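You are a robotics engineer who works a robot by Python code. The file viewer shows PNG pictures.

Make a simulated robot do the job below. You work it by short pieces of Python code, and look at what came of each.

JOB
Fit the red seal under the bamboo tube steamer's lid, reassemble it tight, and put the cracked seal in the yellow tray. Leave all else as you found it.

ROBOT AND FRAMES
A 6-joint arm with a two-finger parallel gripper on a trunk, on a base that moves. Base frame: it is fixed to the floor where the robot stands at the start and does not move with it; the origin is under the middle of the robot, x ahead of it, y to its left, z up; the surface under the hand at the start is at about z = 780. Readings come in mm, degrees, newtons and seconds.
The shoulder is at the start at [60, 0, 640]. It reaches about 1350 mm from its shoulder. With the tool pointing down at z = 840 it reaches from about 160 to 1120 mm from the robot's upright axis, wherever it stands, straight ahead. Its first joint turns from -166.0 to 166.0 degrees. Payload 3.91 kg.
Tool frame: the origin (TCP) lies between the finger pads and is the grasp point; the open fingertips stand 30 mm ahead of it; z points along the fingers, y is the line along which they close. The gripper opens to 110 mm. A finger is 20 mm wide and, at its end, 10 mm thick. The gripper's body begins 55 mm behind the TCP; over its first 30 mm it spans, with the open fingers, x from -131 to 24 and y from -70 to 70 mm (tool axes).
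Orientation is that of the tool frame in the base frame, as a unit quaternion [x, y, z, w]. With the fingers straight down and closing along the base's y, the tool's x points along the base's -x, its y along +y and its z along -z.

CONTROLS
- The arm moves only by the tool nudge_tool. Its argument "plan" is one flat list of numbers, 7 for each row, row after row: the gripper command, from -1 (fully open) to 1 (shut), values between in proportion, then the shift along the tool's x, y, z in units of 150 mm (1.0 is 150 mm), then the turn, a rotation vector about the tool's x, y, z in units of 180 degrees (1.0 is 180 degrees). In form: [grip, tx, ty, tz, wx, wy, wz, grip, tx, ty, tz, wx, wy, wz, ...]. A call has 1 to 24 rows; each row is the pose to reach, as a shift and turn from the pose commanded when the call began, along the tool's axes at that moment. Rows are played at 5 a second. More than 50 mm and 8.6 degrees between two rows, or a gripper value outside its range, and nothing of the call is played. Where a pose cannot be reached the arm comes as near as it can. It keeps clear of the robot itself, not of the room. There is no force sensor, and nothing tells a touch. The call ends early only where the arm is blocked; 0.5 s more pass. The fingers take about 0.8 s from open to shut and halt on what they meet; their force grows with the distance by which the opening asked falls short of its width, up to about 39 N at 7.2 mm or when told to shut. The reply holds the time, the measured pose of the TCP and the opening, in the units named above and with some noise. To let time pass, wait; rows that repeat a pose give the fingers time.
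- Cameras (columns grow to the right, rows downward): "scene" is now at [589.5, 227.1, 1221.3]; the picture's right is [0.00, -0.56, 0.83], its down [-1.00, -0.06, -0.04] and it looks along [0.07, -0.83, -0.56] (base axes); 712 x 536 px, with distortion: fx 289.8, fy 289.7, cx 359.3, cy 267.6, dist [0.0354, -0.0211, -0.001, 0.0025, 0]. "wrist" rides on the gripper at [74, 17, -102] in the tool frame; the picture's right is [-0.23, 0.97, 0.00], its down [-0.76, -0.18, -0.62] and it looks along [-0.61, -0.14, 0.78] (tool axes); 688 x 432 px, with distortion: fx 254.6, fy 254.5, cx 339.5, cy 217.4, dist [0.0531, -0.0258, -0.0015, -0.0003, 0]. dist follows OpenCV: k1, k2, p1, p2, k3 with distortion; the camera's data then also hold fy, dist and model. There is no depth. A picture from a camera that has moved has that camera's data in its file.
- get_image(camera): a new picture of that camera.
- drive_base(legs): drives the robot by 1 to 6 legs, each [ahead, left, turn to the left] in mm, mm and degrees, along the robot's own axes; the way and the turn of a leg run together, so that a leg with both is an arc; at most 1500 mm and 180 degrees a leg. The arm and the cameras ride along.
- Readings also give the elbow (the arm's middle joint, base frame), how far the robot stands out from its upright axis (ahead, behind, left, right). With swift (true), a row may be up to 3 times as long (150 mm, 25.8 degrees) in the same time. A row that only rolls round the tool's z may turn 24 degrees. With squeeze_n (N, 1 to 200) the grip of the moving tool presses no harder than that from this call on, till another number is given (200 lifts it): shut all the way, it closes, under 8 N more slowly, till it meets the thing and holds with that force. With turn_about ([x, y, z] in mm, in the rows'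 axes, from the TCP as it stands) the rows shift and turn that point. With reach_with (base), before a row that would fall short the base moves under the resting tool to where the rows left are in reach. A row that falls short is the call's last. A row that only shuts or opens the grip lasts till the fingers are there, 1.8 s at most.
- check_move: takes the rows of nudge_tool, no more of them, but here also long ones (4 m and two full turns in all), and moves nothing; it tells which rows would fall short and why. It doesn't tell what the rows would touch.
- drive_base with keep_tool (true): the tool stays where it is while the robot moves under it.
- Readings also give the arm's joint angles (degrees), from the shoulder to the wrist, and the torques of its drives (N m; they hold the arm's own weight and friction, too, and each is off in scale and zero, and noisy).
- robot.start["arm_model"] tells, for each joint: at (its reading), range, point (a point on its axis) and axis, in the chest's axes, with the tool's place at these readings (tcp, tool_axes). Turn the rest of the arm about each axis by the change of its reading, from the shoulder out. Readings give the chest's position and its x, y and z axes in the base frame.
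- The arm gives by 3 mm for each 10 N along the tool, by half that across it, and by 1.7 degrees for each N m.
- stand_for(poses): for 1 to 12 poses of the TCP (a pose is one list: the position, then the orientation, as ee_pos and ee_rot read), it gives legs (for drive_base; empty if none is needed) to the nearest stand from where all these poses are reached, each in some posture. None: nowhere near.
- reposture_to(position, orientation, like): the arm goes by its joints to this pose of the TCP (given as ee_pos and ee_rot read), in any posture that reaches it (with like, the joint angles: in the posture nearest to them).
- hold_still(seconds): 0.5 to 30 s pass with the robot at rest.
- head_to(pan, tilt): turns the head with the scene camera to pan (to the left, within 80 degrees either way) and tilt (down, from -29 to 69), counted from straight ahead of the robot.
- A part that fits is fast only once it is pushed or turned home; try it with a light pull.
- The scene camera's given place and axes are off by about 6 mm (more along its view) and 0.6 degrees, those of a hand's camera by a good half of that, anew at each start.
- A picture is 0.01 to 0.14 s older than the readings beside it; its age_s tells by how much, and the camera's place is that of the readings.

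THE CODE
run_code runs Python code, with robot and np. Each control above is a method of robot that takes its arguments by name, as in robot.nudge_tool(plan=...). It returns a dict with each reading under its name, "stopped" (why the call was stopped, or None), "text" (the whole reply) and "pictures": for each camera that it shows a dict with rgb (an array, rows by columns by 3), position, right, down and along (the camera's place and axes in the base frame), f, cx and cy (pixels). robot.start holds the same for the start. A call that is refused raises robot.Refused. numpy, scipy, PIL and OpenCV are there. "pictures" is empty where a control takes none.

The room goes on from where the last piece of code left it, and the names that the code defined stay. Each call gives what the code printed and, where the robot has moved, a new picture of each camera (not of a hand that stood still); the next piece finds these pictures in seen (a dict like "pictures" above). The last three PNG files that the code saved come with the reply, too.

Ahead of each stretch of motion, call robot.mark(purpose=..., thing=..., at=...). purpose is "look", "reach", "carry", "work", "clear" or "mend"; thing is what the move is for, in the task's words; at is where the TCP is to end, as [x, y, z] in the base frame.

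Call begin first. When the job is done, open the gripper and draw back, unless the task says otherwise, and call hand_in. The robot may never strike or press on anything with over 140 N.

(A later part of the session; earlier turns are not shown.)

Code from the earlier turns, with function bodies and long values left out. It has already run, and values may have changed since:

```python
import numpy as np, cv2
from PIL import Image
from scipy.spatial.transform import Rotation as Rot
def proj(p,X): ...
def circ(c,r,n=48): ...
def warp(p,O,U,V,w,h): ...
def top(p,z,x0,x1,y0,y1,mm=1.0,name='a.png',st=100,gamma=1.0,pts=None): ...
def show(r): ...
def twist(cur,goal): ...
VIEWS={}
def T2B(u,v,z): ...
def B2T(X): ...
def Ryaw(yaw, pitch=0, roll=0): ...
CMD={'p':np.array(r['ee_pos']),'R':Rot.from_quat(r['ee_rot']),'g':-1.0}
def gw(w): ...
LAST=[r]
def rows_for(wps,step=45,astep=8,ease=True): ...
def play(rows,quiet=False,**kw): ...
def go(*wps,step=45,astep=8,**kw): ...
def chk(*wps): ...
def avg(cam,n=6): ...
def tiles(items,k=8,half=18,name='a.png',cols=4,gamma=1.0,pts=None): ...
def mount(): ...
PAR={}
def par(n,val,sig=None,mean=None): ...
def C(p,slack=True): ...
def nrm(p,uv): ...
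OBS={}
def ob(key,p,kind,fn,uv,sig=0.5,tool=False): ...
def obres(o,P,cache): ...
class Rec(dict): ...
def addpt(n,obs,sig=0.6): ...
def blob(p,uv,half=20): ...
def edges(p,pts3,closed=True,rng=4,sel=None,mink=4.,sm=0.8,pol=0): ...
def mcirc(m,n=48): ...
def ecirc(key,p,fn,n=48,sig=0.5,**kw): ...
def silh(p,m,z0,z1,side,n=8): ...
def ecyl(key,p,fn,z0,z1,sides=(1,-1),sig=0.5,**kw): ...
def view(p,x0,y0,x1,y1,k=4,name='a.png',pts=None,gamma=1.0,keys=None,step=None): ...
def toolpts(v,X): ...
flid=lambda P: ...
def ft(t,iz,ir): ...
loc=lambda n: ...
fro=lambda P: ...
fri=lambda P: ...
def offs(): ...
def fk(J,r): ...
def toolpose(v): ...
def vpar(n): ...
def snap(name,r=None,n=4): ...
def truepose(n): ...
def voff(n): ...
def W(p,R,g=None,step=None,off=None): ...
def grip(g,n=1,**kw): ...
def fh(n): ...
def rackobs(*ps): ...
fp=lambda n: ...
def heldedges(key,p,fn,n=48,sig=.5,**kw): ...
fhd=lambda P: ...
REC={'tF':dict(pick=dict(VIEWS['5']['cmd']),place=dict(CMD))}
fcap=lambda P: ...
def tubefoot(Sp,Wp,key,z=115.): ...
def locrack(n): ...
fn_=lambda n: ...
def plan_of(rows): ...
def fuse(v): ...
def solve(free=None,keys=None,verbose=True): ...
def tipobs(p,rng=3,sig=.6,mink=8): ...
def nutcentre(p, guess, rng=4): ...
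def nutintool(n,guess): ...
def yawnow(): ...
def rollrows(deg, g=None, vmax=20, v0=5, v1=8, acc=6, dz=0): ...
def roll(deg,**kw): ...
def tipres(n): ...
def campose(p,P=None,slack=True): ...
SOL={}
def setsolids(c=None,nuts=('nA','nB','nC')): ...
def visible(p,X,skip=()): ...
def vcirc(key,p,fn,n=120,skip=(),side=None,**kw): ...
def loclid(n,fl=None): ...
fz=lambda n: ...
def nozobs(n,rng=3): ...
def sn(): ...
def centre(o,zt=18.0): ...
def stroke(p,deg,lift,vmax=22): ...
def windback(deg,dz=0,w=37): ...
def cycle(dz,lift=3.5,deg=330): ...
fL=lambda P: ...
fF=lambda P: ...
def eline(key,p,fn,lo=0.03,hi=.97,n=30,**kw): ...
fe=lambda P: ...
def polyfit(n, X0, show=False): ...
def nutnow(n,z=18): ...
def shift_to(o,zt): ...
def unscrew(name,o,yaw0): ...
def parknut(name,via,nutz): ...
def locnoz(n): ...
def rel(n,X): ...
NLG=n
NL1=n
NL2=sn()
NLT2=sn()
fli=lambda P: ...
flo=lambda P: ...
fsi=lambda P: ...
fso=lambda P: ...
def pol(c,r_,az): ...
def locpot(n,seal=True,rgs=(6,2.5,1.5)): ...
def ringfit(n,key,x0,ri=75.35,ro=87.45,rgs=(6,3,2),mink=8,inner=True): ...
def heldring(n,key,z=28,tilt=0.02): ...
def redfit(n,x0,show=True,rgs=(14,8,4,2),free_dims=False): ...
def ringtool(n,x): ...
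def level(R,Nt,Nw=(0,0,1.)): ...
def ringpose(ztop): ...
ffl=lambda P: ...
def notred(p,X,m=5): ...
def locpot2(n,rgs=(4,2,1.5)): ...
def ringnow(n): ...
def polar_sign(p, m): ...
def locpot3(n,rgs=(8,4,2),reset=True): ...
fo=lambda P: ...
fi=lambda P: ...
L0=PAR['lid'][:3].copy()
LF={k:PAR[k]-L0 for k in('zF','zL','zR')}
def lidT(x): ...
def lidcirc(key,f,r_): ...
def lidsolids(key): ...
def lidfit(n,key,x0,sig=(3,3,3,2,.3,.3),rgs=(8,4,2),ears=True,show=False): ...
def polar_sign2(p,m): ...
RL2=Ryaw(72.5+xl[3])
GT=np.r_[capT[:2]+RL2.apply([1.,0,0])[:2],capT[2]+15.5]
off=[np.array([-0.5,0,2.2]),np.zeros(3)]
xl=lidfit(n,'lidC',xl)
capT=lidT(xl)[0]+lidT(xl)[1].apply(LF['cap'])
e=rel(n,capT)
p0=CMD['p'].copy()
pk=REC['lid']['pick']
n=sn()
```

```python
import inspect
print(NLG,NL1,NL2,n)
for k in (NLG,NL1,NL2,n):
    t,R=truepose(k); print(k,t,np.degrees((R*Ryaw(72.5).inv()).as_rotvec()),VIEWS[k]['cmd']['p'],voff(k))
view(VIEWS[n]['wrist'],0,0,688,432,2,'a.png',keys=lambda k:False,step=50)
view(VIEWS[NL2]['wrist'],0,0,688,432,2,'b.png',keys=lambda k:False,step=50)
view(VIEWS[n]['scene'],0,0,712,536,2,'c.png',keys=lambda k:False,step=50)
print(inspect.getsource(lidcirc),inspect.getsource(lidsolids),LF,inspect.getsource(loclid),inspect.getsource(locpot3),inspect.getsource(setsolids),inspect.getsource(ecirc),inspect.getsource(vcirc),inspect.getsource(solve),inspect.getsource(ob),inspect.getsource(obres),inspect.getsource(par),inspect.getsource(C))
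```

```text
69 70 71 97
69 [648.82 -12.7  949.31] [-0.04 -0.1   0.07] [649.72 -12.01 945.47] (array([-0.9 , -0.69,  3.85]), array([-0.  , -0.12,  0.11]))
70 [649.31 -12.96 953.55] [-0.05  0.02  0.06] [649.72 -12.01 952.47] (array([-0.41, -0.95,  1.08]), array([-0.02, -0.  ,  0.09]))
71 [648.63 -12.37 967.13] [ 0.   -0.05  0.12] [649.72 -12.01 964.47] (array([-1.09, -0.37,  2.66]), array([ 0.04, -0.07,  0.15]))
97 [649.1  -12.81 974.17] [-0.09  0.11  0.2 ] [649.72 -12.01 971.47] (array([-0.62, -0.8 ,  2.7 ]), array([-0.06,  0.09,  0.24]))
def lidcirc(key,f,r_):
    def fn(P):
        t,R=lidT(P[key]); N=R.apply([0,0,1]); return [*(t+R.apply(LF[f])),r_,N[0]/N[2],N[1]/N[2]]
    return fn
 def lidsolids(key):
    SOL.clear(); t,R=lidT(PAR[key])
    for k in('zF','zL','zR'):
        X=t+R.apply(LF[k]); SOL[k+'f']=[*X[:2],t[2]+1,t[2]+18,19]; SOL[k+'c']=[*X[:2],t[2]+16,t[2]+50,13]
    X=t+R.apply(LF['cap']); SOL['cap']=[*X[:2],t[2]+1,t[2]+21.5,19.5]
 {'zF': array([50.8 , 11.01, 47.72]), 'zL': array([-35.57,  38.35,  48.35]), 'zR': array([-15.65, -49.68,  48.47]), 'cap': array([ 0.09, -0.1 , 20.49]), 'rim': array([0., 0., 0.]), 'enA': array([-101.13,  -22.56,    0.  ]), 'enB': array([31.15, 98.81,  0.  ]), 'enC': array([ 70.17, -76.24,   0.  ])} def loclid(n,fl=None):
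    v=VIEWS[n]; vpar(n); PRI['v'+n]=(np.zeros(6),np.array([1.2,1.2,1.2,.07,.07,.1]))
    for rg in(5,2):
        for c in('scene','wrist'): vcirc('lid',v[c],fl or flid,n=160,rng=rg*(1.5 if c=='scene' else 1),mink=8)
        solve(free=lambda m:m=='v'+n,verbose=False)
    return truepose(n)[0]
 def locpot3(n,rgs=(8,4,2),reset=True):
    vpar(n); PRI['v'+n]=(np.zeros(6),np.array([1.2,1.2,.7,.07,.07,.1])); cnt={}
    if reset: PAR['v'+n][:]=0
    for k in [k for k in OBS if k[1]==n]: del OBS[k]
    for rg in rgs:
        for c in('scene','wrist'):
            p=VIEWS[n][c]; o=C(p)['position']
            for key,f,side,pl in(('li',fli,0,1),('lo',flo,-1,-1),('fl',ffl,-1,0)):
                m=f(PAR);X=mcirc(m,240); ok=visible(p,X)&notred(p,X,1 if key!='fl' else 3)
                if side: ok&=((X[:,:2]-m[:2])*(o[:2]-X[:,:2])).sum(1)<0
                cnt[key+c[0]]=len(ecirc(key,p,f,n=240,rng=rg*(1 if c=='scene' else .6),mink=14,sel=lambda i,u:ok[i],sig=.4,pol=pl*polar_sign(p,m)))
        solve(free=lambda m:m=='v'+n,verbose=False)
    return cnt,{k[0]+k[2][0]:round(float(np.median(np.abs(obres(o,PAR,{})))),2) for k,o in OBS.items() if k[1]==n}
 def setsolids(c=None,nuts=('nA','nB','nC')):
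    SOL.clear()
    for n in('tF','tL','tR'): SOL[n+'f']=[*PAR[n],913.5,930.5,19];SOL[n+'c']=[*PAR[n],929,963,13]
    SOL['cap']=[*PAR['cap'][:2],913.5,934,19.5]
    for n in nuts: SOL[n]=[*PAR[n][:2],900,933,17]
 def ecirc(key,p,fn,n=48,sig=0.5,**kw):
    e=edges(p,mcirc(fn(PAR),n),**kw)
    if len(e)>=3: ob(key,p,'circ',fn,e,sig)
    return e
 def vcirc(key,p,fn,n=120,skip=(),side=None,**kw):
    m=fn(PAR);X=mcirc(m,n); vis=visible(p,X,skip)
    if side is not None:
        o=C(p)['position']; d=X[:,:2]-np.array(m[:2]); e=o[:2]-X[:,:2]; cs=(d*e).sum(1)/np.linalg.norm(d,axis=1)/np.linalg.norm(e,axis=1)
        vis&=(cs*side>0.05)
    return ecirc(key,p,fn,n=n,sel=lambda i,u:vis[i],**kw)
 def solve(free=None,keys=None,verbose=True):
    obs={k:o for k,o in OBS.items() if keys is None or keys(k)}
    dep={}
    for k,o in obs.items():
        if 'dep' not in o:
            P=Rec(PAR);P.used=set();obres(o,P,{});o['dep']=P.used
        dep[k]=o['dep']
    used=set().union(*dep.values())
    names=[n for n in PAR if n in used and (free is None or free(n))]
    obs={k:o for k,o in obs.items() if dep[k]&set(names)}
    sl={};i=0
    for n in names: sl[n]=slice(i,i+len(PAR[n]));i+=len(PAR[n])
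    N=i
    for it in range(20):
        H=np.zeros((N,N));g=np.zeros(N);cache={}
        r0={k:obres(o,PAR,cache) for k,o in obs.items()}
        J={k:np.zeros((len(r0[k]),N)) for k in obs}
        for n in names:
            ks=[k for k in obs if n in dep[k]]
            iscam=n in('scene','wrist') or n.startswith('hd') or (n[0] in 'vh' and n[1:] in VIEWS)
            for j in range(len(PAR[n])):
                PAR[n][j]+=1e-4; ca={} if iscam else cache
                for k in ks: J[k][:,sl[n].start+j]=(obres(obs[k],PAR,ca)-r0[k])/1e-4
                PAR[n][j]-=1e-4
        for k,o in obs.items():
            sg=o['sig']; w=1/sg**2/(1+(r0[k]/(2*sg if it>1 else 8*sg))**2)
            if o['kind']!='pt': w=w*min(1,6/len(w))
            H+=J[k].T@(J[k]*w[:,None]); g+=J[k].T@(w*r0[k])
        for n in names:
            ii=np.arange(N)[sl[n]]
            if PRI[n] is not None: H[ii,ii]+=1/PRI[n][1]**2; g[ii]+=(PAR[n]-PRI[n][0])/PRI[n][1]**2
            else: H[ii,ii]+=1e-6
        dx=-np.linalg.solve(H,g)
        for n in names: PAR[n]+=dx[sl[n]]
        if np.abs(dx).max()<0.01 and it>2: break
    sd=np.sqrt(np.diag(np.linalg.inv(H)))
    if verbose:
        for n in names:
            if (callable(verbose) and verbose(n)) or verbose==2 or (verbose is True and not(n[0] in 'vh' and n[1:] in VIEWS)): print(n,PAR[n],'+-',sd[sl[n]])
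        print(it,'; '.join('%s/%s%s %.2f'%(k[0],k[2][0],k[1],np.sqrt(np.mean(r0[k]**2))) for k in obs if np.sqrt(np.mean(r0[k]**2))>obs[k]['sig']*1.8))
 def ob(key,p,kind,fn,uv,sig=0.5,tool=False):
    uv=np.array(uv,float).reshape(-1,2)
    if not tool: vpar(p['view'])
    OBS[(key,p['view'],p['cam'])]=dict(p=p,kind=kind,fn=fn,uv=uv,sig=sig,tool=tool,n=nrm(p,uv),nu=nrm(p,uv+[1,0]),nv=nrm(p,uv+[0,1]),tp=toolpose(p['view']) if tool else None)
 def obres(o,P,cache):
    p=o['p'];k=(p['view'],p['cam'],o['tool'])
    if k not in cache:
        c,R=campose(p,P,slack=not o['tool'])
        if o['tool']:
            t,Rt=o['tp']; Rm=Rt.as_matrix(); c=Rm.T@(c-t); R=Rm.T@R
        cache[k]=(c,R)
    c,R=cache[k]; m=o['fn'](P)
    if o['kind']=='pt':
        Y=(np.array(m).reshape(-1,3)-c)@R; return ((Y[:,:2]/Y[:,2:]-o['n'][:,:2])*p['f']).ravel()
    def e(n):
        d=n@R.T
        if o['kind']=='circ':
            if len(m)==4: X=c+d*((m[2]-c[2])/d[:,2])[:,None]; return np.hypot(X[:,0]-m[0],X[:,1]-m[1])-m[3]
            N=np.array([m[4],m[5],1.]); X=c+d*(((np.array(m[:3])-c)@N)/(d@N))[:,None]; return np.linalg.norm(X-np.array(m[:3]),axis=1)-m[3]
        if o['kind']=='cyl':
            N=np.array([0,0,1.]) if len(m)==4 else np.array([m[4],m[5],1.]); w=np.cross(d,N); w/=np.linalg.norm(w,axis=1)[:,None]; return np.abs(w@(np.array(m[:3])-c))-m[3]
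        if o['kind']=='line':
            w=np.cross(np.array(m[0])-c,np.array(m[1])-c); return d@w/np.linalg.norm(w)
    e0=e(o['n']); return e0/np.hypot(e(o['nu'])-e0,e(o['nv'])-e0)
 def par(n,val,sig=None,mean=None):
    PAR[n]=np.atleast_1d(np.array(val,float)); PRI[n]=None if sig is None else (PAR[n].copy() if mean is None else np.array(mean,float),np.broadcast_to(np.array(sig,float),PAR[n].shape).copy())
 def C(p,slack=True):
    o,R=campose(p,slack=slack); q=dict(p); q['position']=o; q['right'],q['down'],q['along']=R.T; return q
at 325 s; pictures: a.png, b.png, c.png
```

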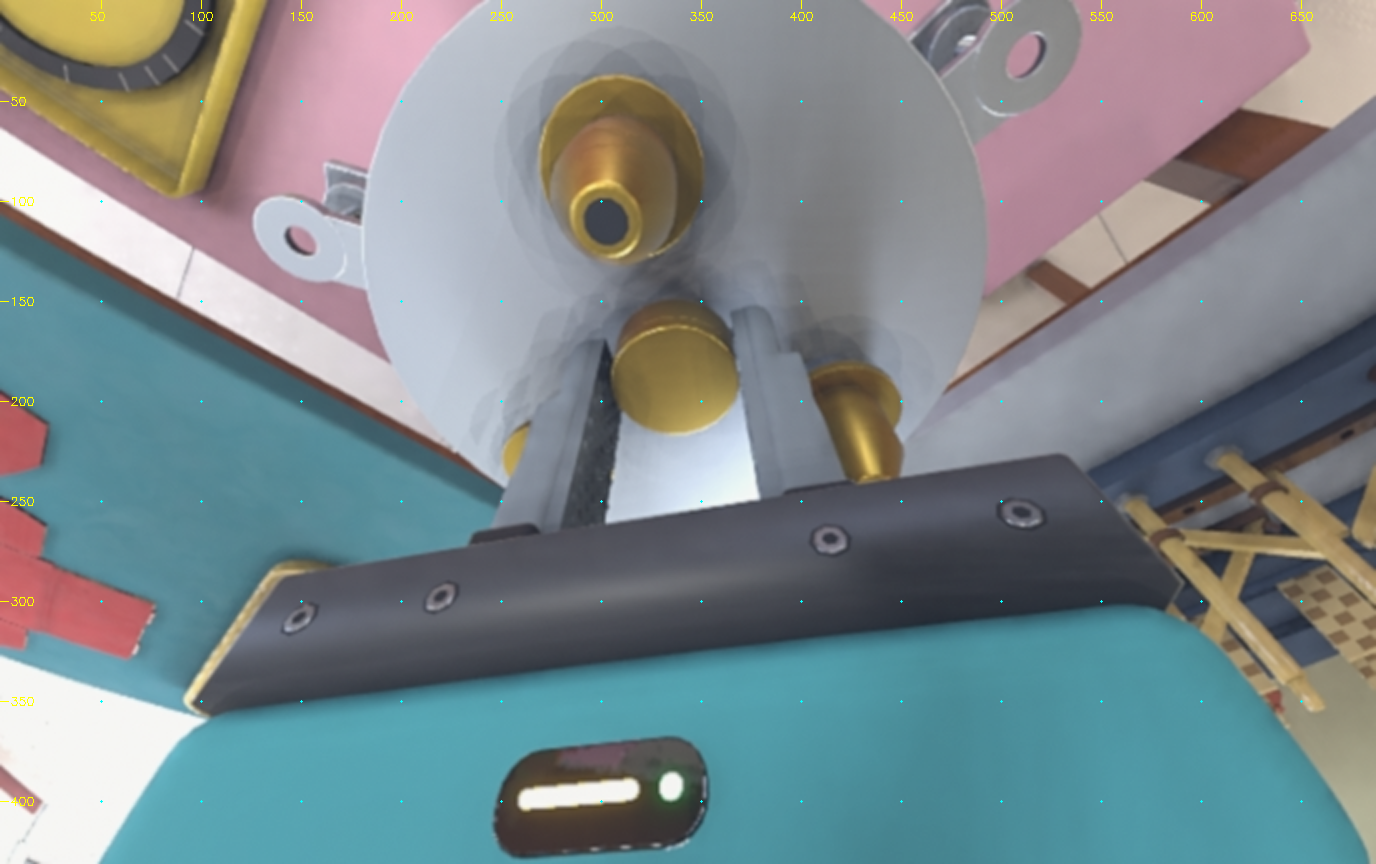

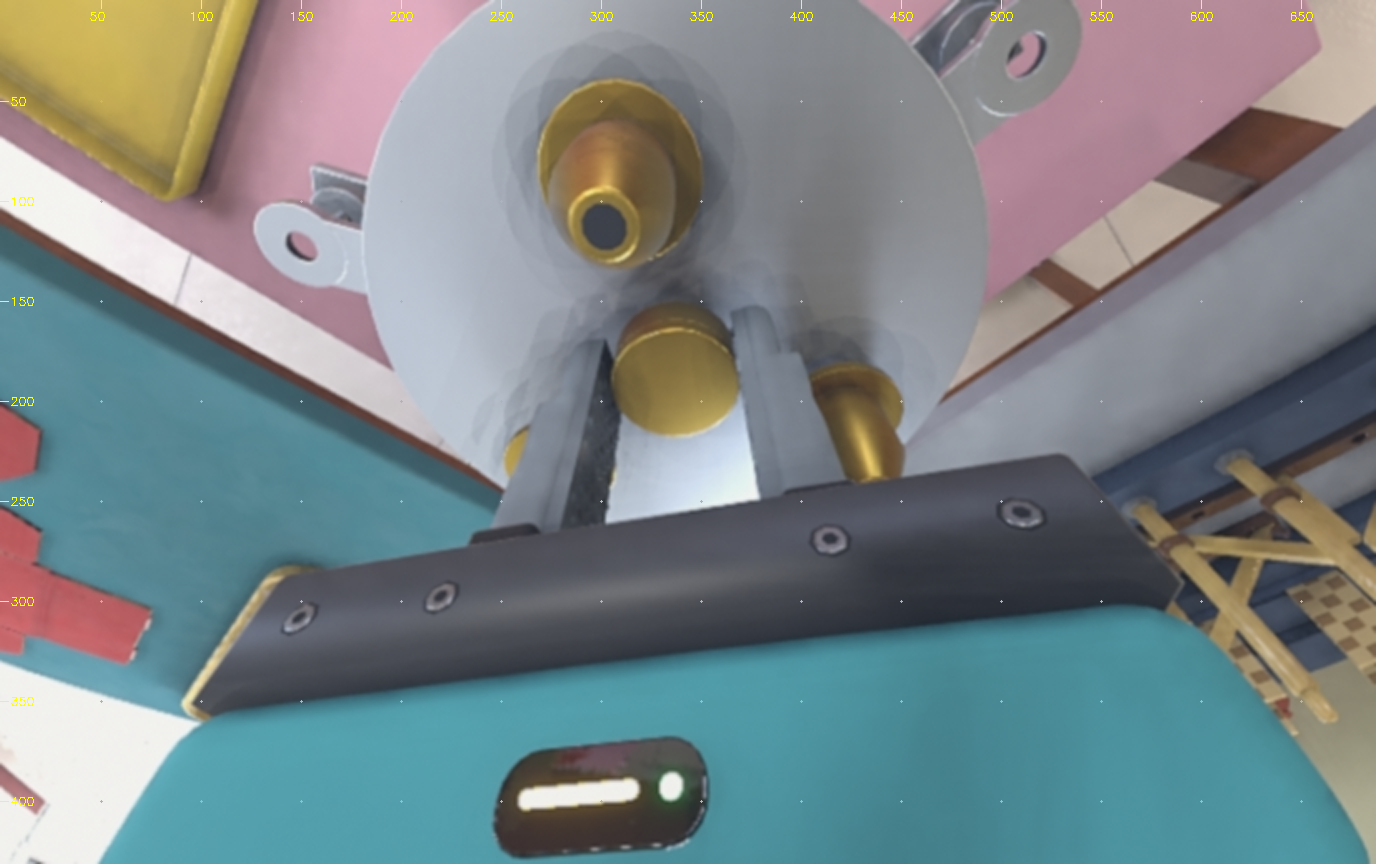

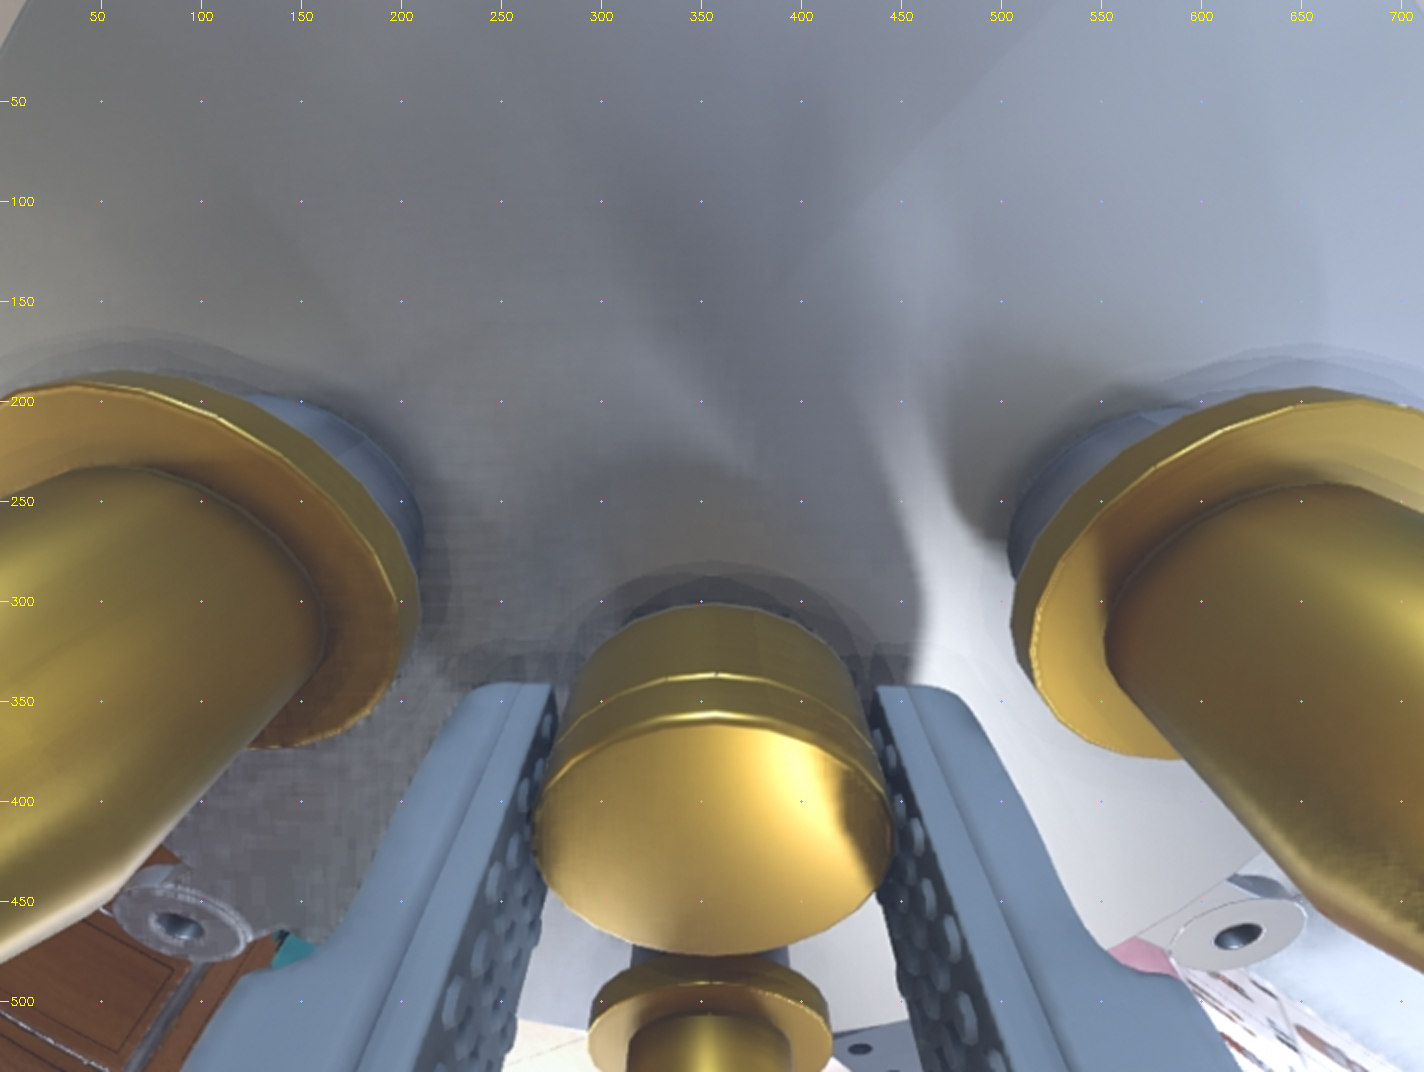

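```python
def lidintool(k,show=False,key='ldt'):
    t,R=truepose(k); x0=t+R.apply([-1.26,-.21,16.4+20.5])
    x=lidfit(k,key,[*x0,0,0,0],sig=(3,3,3,2,1.5,1.5),rgs=(4,3,2,2),show=show)
    tl,Rl=lidT(x)
    return R.inv().apply(tl-t),np.degrees(((R*Ryaw(72.5).inv()).inv()*Rl).as_rotvec())
for k in (NLG,NL1,NL2): print(k,lidintool(k))
print(n,lidintool(n,True))
n2=sn(); print(n2,lidintool(n2),truepose(n2)[0])
```

```text
lid [649.34 -11.19 913.08   0.1    0.32  -0.15] {'rims': 0.21, 'caps': 0.28, 'enAs': 0.18, 'enCs': 0.32, 'zRw': 0.5, 'rimw': 0.33, 'capw': 0.29, 'enAw': 1.15, 'enCw': 0.99}
69 (array([-1.6 ,  0.02, 36.23]), array([ 0.35, -0.06,  0.03]))
lid [649.77 -11.45 917.32   0.05   0.28  -0.04] {'rims': 0.22, 'caps': 0.3, 'enAs': 0.11, 'enCs': 0.43, 'zRw': 0.5, 'rimw': 0.44, 'capw': 0.35, 'enAw': 1.11, 'enCw': 1.01}
70 (array([-1.61,  0.01, 36.23]), array([ 0.33, -0.05, -0.  ]))
lid [649.11 -10.88 930.84  -0.1    0.37  -0.04] {'rims': 0.17, 'caps': 0.33, 'enAs': 0.35, 'enCs': 0.41, 'zRw': 0.52, 'rimw': 0.51, 'capw': 0.32, 'enAw': 0.81, 'enCw': 1.23}
71 (array([-1.56,  0.02, 36.29]), array([ 0.36,  0.01, -0.22]))
lid [649.4  -11.81 937.44  -0.49   0.34   0.03] {'rims': 0.16, 'caps': 0.23, 'enAs': 0.36, 'enCs': 0.14, 'zRw': 0.47, 'rimw': 0.62, 'capw': 0.51, 'enAw': 0.66, 'enCw': 1.23}
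97 (array([-1.12, -0.04, 36.73]), array([ 0.43, -0.08, -0.69]))
lid [649.38 -11.8  937.44  -0.49   0.34   0.02] {'rims': 0.16, 'caps': 0.21, 'enAs': 0.34, 'enCs': 0.13, 'zRw': 0.51, 'rimw': 0.62, 'capw': 0.53, 'enAw': 0.63, 'enCw': 1.23}
98 (array([-1.12, -0.02, 36.73]), array([ 0.43, -0.09, -0.69])) [649.1  -12.81 974.17]
at 325 s; pictures: b.png, a.png
```

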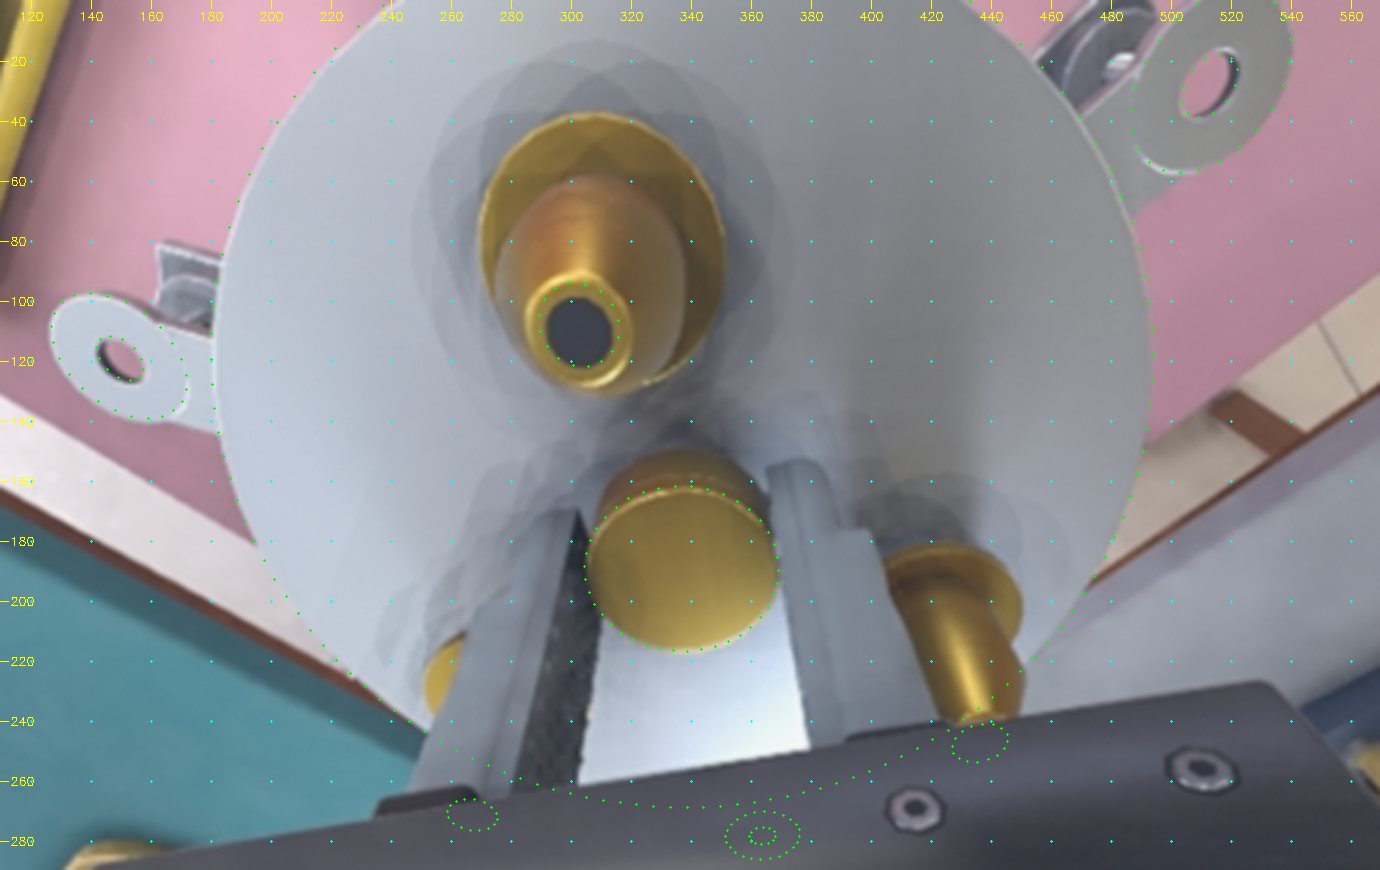

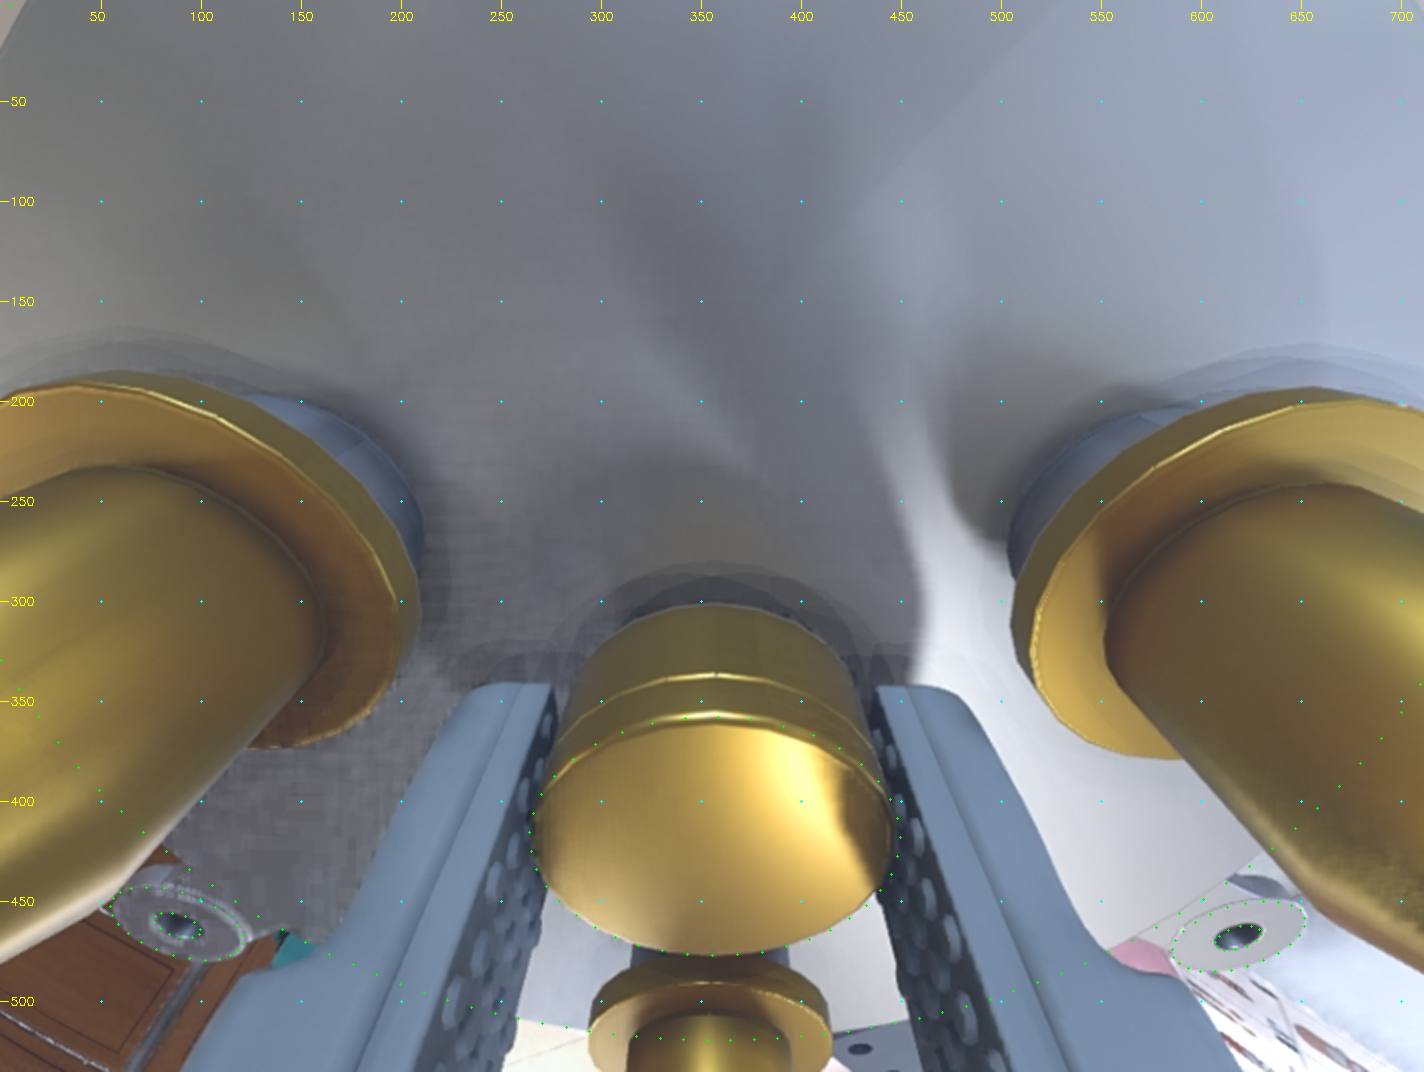

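```python
def ortho(k,cam,c,z,half=22,res=0.1):
    p=C(VIEWS[k][cam]); g=np.arange(-half,half,res); X=np.stack(np.meshgrid(c[0]+g,c[1]-g),-1); X=np.concatenate([X,np.full(X.shape[:2]+(1,),z)],-1)
    u=proj(p,X.reshape(-1,3)).reshape(X.shape[:2]+(2,)).astype(np.float32)
    im=cv2.remap(p['rgb'],u[...,0],u[...,1],cv2.INTER_CUBIC).copy()
    return im
rowsim=[]
for nm in('nA','nC'):
    ims=[]
    for k,z in((NL2,908.4),(n,908.4),(n,922.5)):
        im=ortho(k,'wrist',PAR[nm],z)
        for r_ in(9,3): cv2.circle(im,(220,220),int(r_*10),(0,255,0),1)
        ims.append(im)
    rowsim.append(np.hstack(ims))
Image.fromarray(np.vstack(rowsim)).save('a.png')
```

```text
at 325 s; pictures: a.png
```

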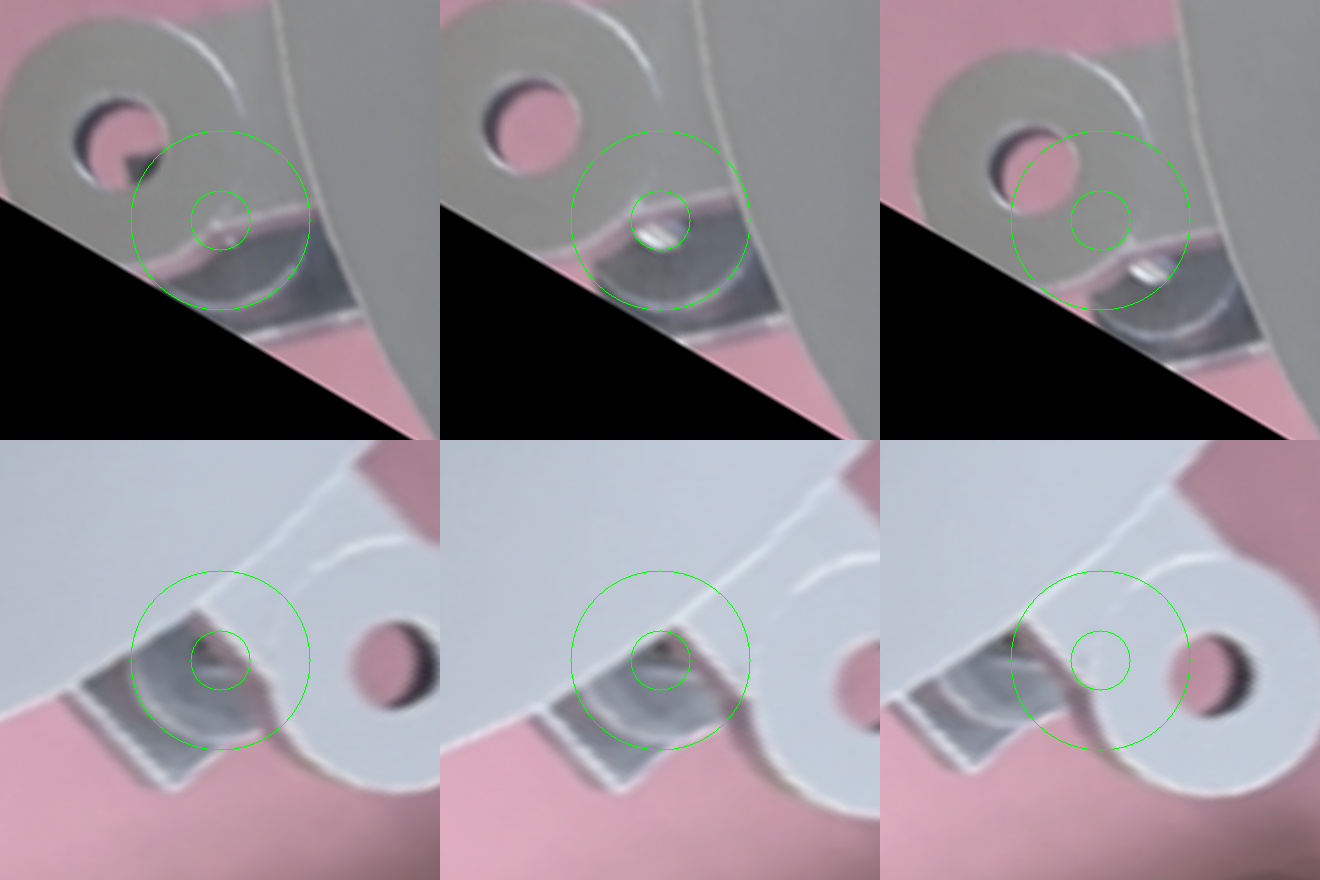

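```python
from scipy.optimize import minimize
from scipy.ndimage import map_coordinates
def regpatch(k0,k1,c,z,poly,half=22,res=.1):
    A=ortho(k0,'wrist',c,z,half,res).astype(float);B=ortho(k1,'wrist',c,z,half,res).astype(float)
    m=np.zeros(A.shape[:2],np.uint8); cv2.fillPoly(m,[np.array(poly,np.int32)],1); yy,xx=np.nonzero(m)
    a=A[yy,xx]; a=a-a.mean(0)
    def f(d):
        b=np.stack([map_coordinates(B[...,i],[yy+d[1],xx+d[0]],order=1) for i in range(3)],1); b=b-b.mean(0)
        return -(a*b).sum()/np.sqrt((a*a).sum()*(b*b).sum())
    r=minimize(f,[0,0],method='Nelder-Mead',options=dict(initial_simplex=[[0,0],[4,0],[0,4]]))
    return r.x*[res,-res],-r.fun
for z in(908.4,900):
  for nm,poly in(('nC',[(110,270),(150,250),(225,290),(230,320),(180,375),(90,290)]),('nA',[(190,280),(290,250),(325,290),(325,340),(265,350)])):
    print(z,nm,regpatch(NL2,n,PAR[nm],z,poly if z>905 else [(x+(35 if nm=='nC' else -28),y+(5 if nm=='nC' else -22)) for x,y in poly]))
print(LAST[0]['ee_pos'],LAST[0].get('joint_torques'),[k for k in LAST[0]])
```

```text
908.4 nC (array([ 0.76, -0.13]), np.float64(0.9690982461842406))
908.4 nA (array([ 0.25, -0.15]), np.float64(0.9624768906560955))
900 nC (array([ 0.62, -0.19]), np.float64(0.9661388983556525))
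900 nA (array([ 0.33, -0.25]), np.float64(0.9590803759352117))
[649.3, -13.4, 973.5] None ['stopped', 'text', 't', 'ee_pos', 'ee_rot', 'width', 'joint angles', 'joint torques', 'elbow', "joints allow a turn about the tool's z of", 'robot x, y, heading', 'stands out', 'chest position', 'chest axes', 'head pan, tilt', 'pictures']
at 325 s; pictures: none, as the robot has not moved
```

```python
def tq(): return np.round(LAST[0]['joint torques'],1)
print(tq())
robot.mark(purpose='carry',thing='lid',at=[649.2,-12.2,949.8])
p1=CMD['p']+[0.3,0.45,-8.5]; R1=Rot.from_euler('z',0.6,degrees=True)*CMD['R']
go((p1,R1,1.0,5))
n=sn(); print(n,truepose(n)[0],voff(n),tq()); print(lidintool(n,True))
for nm,poly in(('nC',[(110,270),(150,250),(225,290),(230,320),(180,375),(90,290)]),('nA',[(190,280),(290,250),(325,290),(325,340),(265,350)])):
    print(nm,regpatch(NL2,n,PAR[nm],908.4,poly))
```

```text
[ -1.  -33.   -0.3 -22.3  -0.1  -0.4   0. ]
t 325.4 pos [649.8, -11.4, 965.9] err [-0.22  0.16  2.93] [-0.04  0.07 -0.47] w 34.8 J [-24.7, 3.3, 0.0, 97.2, 0.0, 79.4, -31.9] tq [-1.13, -33.48, -0.09, -22.32, -0.27, -0.33, 0.04] stop None
99 [649.52 -11.16 966.48] (array([-0.5 ,  0.39,  3.51]), array([-0.05,  0.05, -0.33])) [ -1.1 -33.5  -0.1 -22.3  -0.3  -0.3   0. ]
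lid [649.74 -10.15 929.71  -0.47   0.31  -0.  ] {'rims': 0.19, 'caps': 0.21, 'enAs': 0.2, 'enCs': 0.13, 'zRw': 0.62, 'rimw': 0.4, 'capw': 0.55, 'enAw': 0.55, 'enCw': 1.35}
(array([-1.1 ,  0.07, 36.76]), array([ 0.39, -0.08, -0.7 ]))
nC (array([ 0.73, -0.12]), np.float64(0.9712242784909223))
nA (array([1.67, 0.17]), np.float64(0.9404450411066371))
at 325 s; pictures: scene, wrist, b.png, a.png
```

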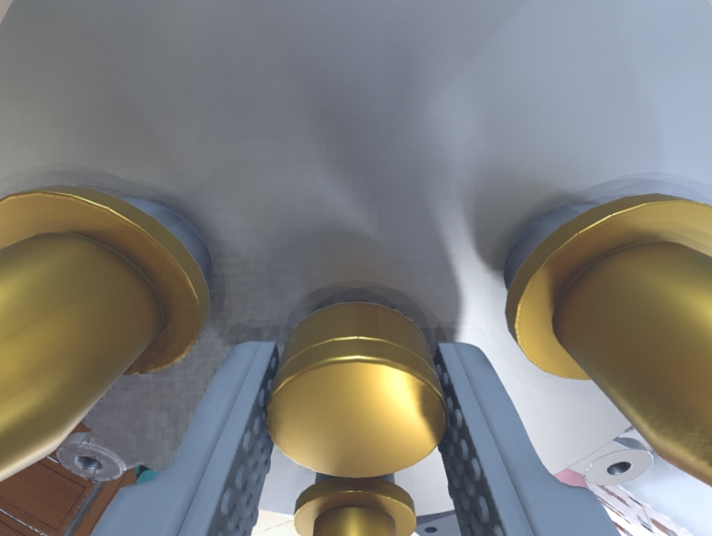

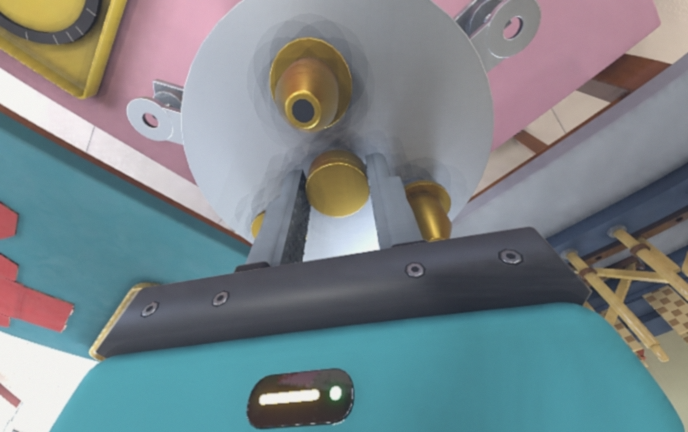

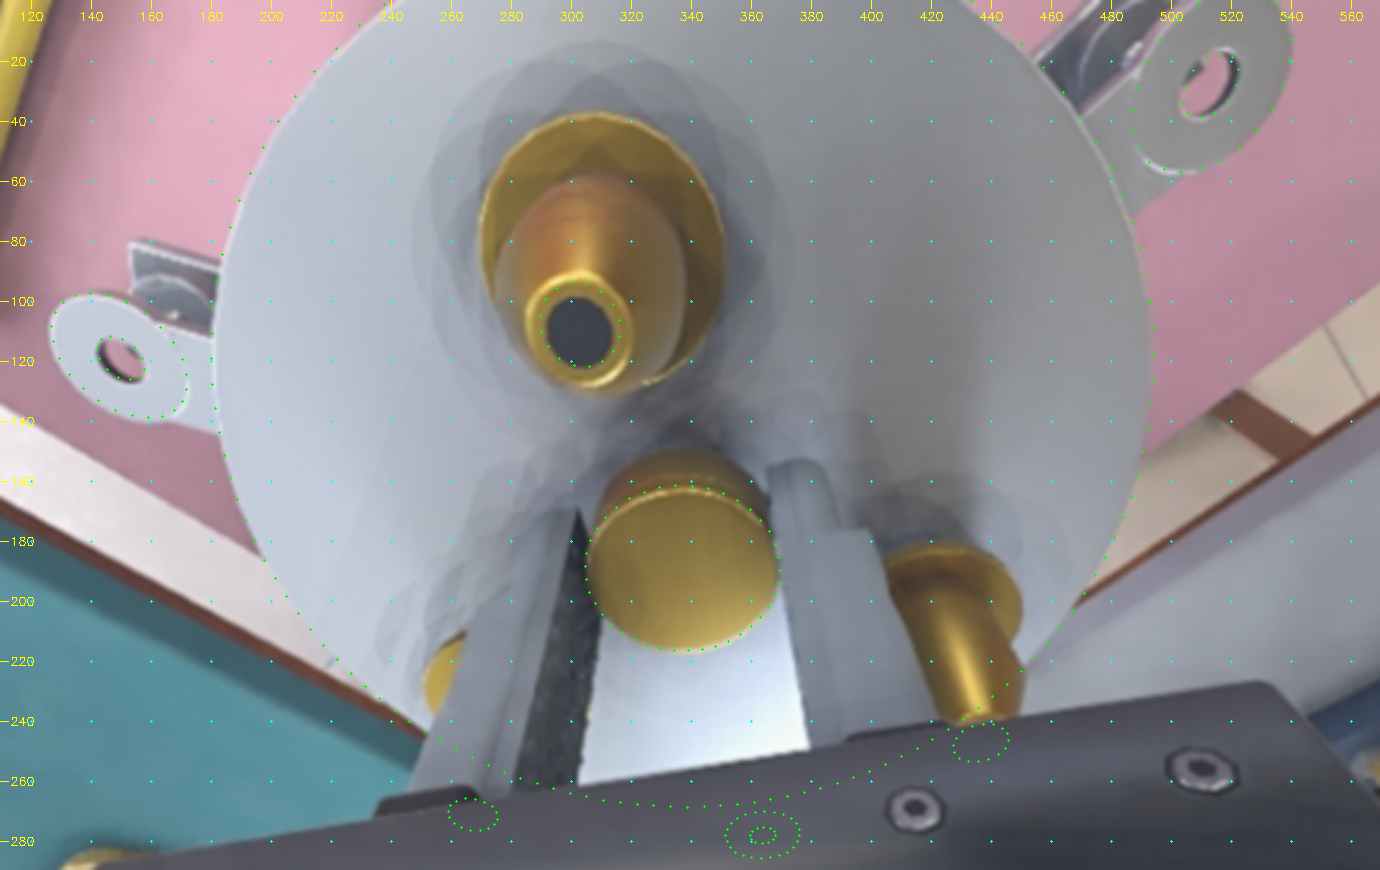

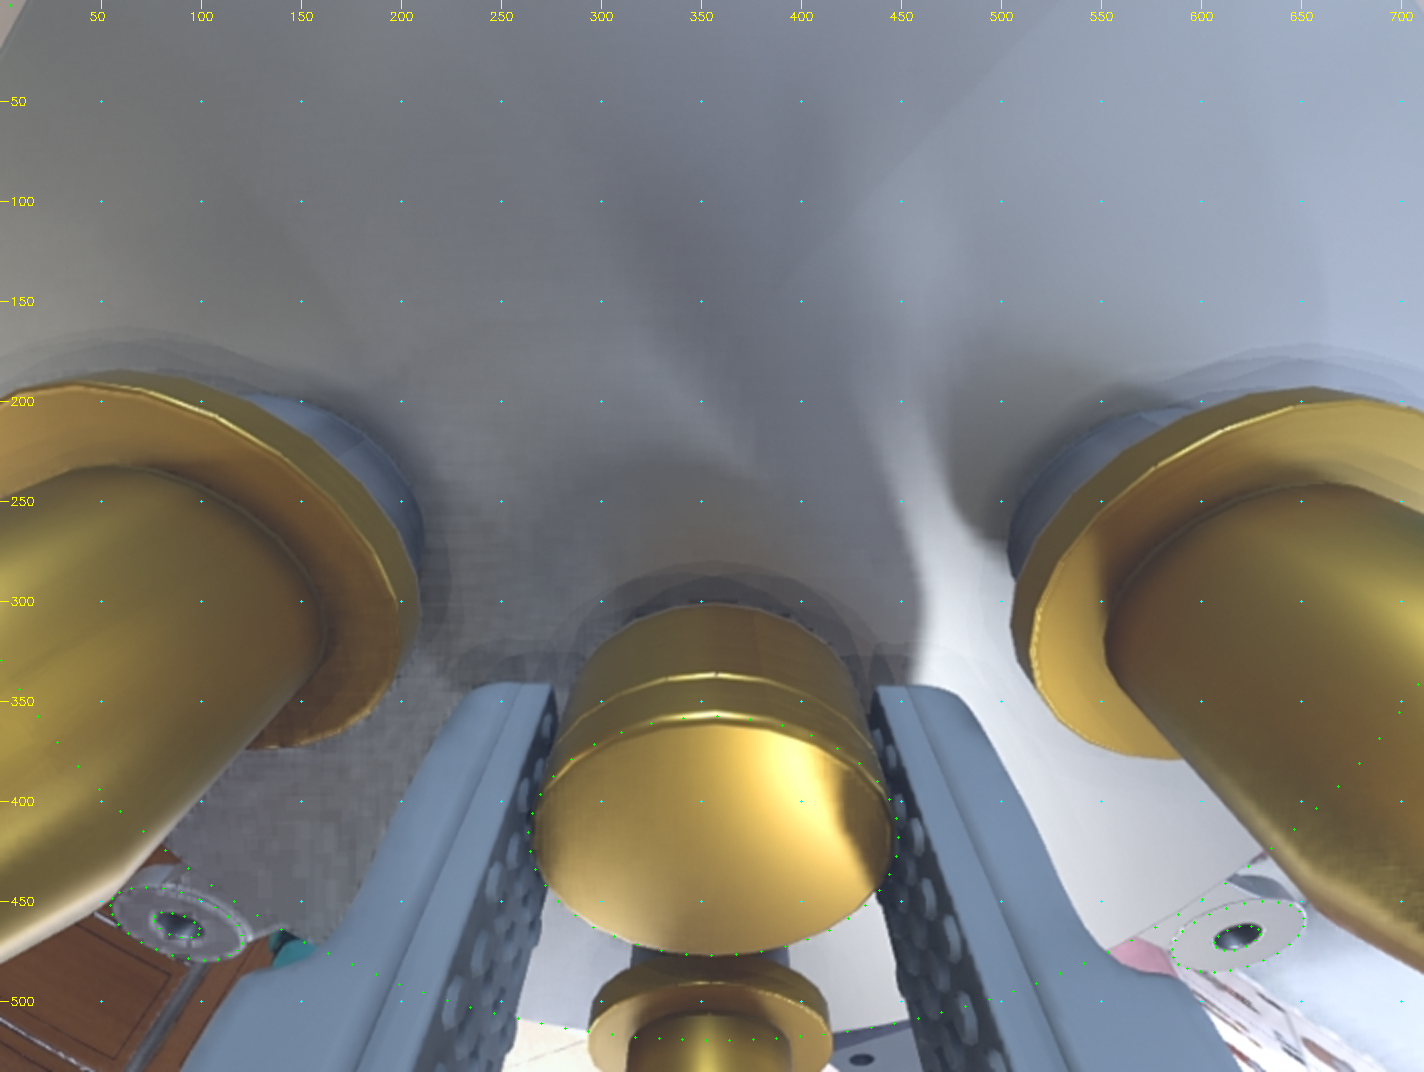

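```python
p1=CMD['p']+[0.1,-1.3,-1.0]; R1=Rot.from_euler('z',0.5,degrees=True)*CMD['R']
go((p1,R1,1.0,5))
n=sn(); print(n,truepose(n)[0],voff(n),tq()); print(lidintool(n))
for nm,poly in(('nC',[(110,270),(150,250),(225,290),(230,320),(180,375),(90,290)]),('nA',[(190,280),(290,250),(325,290),(325,340),(265,350)])):
    print(nm,regpatch(NL2,n,PAR[nm],908.4,poly))
rowsim=[]
for nm in('nA','nC'):
    ims=[]
    for k,z in((NL2,908.4),(n,908.4),(n,PAR['ldt'][2]-.6)):
        im=ortho(k,'wrist',PAR[nm],z)
        for r_ in(9,3): cv2.circle(im,(220,220),int(r_*10),(0,255,0),1)
        ims.append(im)
    rowsim.append(np.hstack(ims))
Image.fromarray(np.vstack(rowsim)).save('a.png')
```

```text
t 325.9 pos [651.0, -11.8, 965.3] err [0.88 1.06 3.33] [-0.1   0.16 -0.23] w 34.8 J [-24.6, 3.4, 0.0, 97.3, -0.1, 79.3, -32.6] tq [-0.82, -32.57, -0.01, -22.69, -0.09, -0.18, 0.05] stop None
100 [650.49 -12.01 965.37] (array([0.37, 0.85, 3.4 ]), array([-0.11,  0.11, -0.27])) [ -0.8 -32.6  -0.  -22.7  -0.1  -0.2   0. ]
lid [650.77 -11.05 928.6    0.13   0.29   0.04] {'rims': 0.14, 'caps': 0.3, 'enAs': 0.33, 'enCs': 0.23, 'zRw': 0.45, 'rimw': 0.49, 'capw': 0.44, 'enAw': 0.83, 'enCw': 1.2}
(array([-1.11, -0.04, 36.76]), array([ 0.43, -0.09, -0.66]))
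nC (array([0.77, 0.05]), np.float64(0.9718173582104505))
nA (array([ 0.67, -0.16]), np.float64(0.9262571552623321))
at 326 s; pictures: scene, wrist, a.png
```

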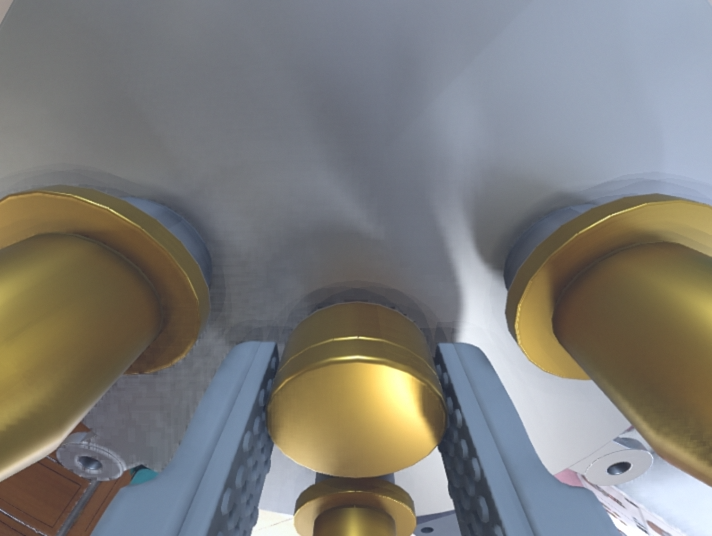

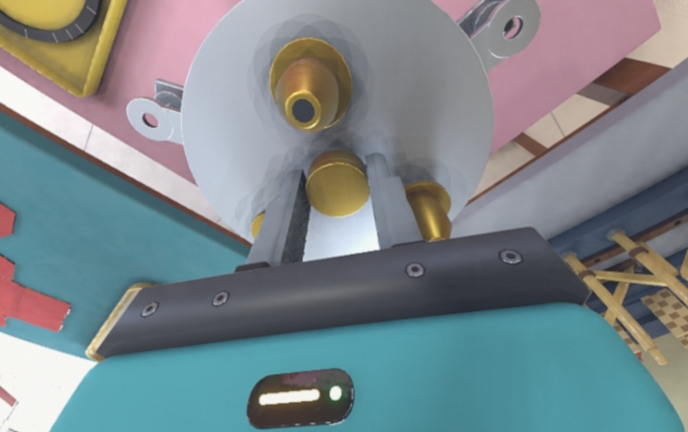

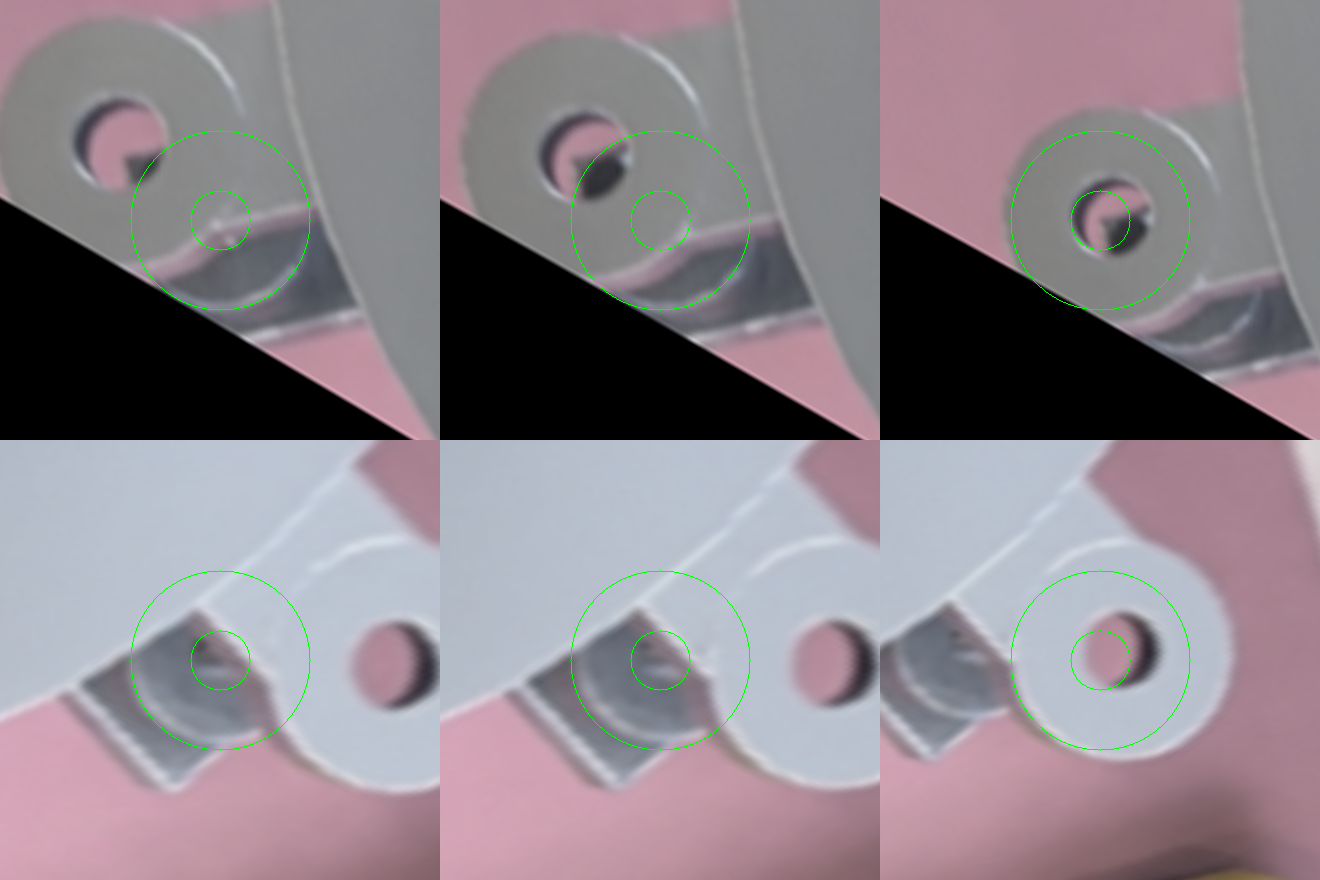

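```python
p1=CMD['p']+[-0.8,0,-0.8]; R1=CMD['R']
go((p1,R1,1.0,5),(p1+[0,0,-5],R1,1.0,2.5))
n=sn(); print(n,truepose(n)[0],voff(n),tq()); print(lidintool(n))
rowsim=[]
for nm in('nA','nC'):
    ims=[]
    for k,z in((NL1,916.7),(n,908.4),(n,PAR['ldt'][2]-.6)):
        im=ortho(k,'wrist',PAR[nm],z)
        for r_ in(9,3): cv2.circle(im,(220,220),int(r_*10),(0,255,0),1)
        ims.append(im)
    rowsim.append(np.hstack(ims))
Image.fromarray(np.vstack(rowsim)).save('a.png')
```

```text
t 327.0 pos [648.9, -13.2, 958.9] err [-0.42 -0.34  2.73] [ 0.19 -0.04  0.02] w 34.8 J [-24.5, 3.2, 0.0, 98.2, 0.1, 78.4, -33.1] tq [-1.05, -32.93, -0.09, -21.92, -0.34, 0.06, 0.06] stop None
101 [649.07 -13.21 958.84] (array([-0.25, -0.35,  2.67]), array([ 0.26, -0.05,  0.07])) [ -1.  -32.9  -0.1 -21.9  -0.3   0.1   0.1]
lid [649.44 -11.95 922.12   0.55   0.62  -0.12] {'rims': 0.36, 'caps': 0.24, 'enAs': 0.06, 'enCs': 0.44, 'zRw': 0.68, 'rimw': 0.47, 'capw': 0.59, 'enAw': 1.16, 'enCw': 0.78}
(array([-1.17, -0.01, 36.72]), array([ 0.4 , -0.09, -0.58]))
at 327 s; pictures: scene, wrist, a.png
```

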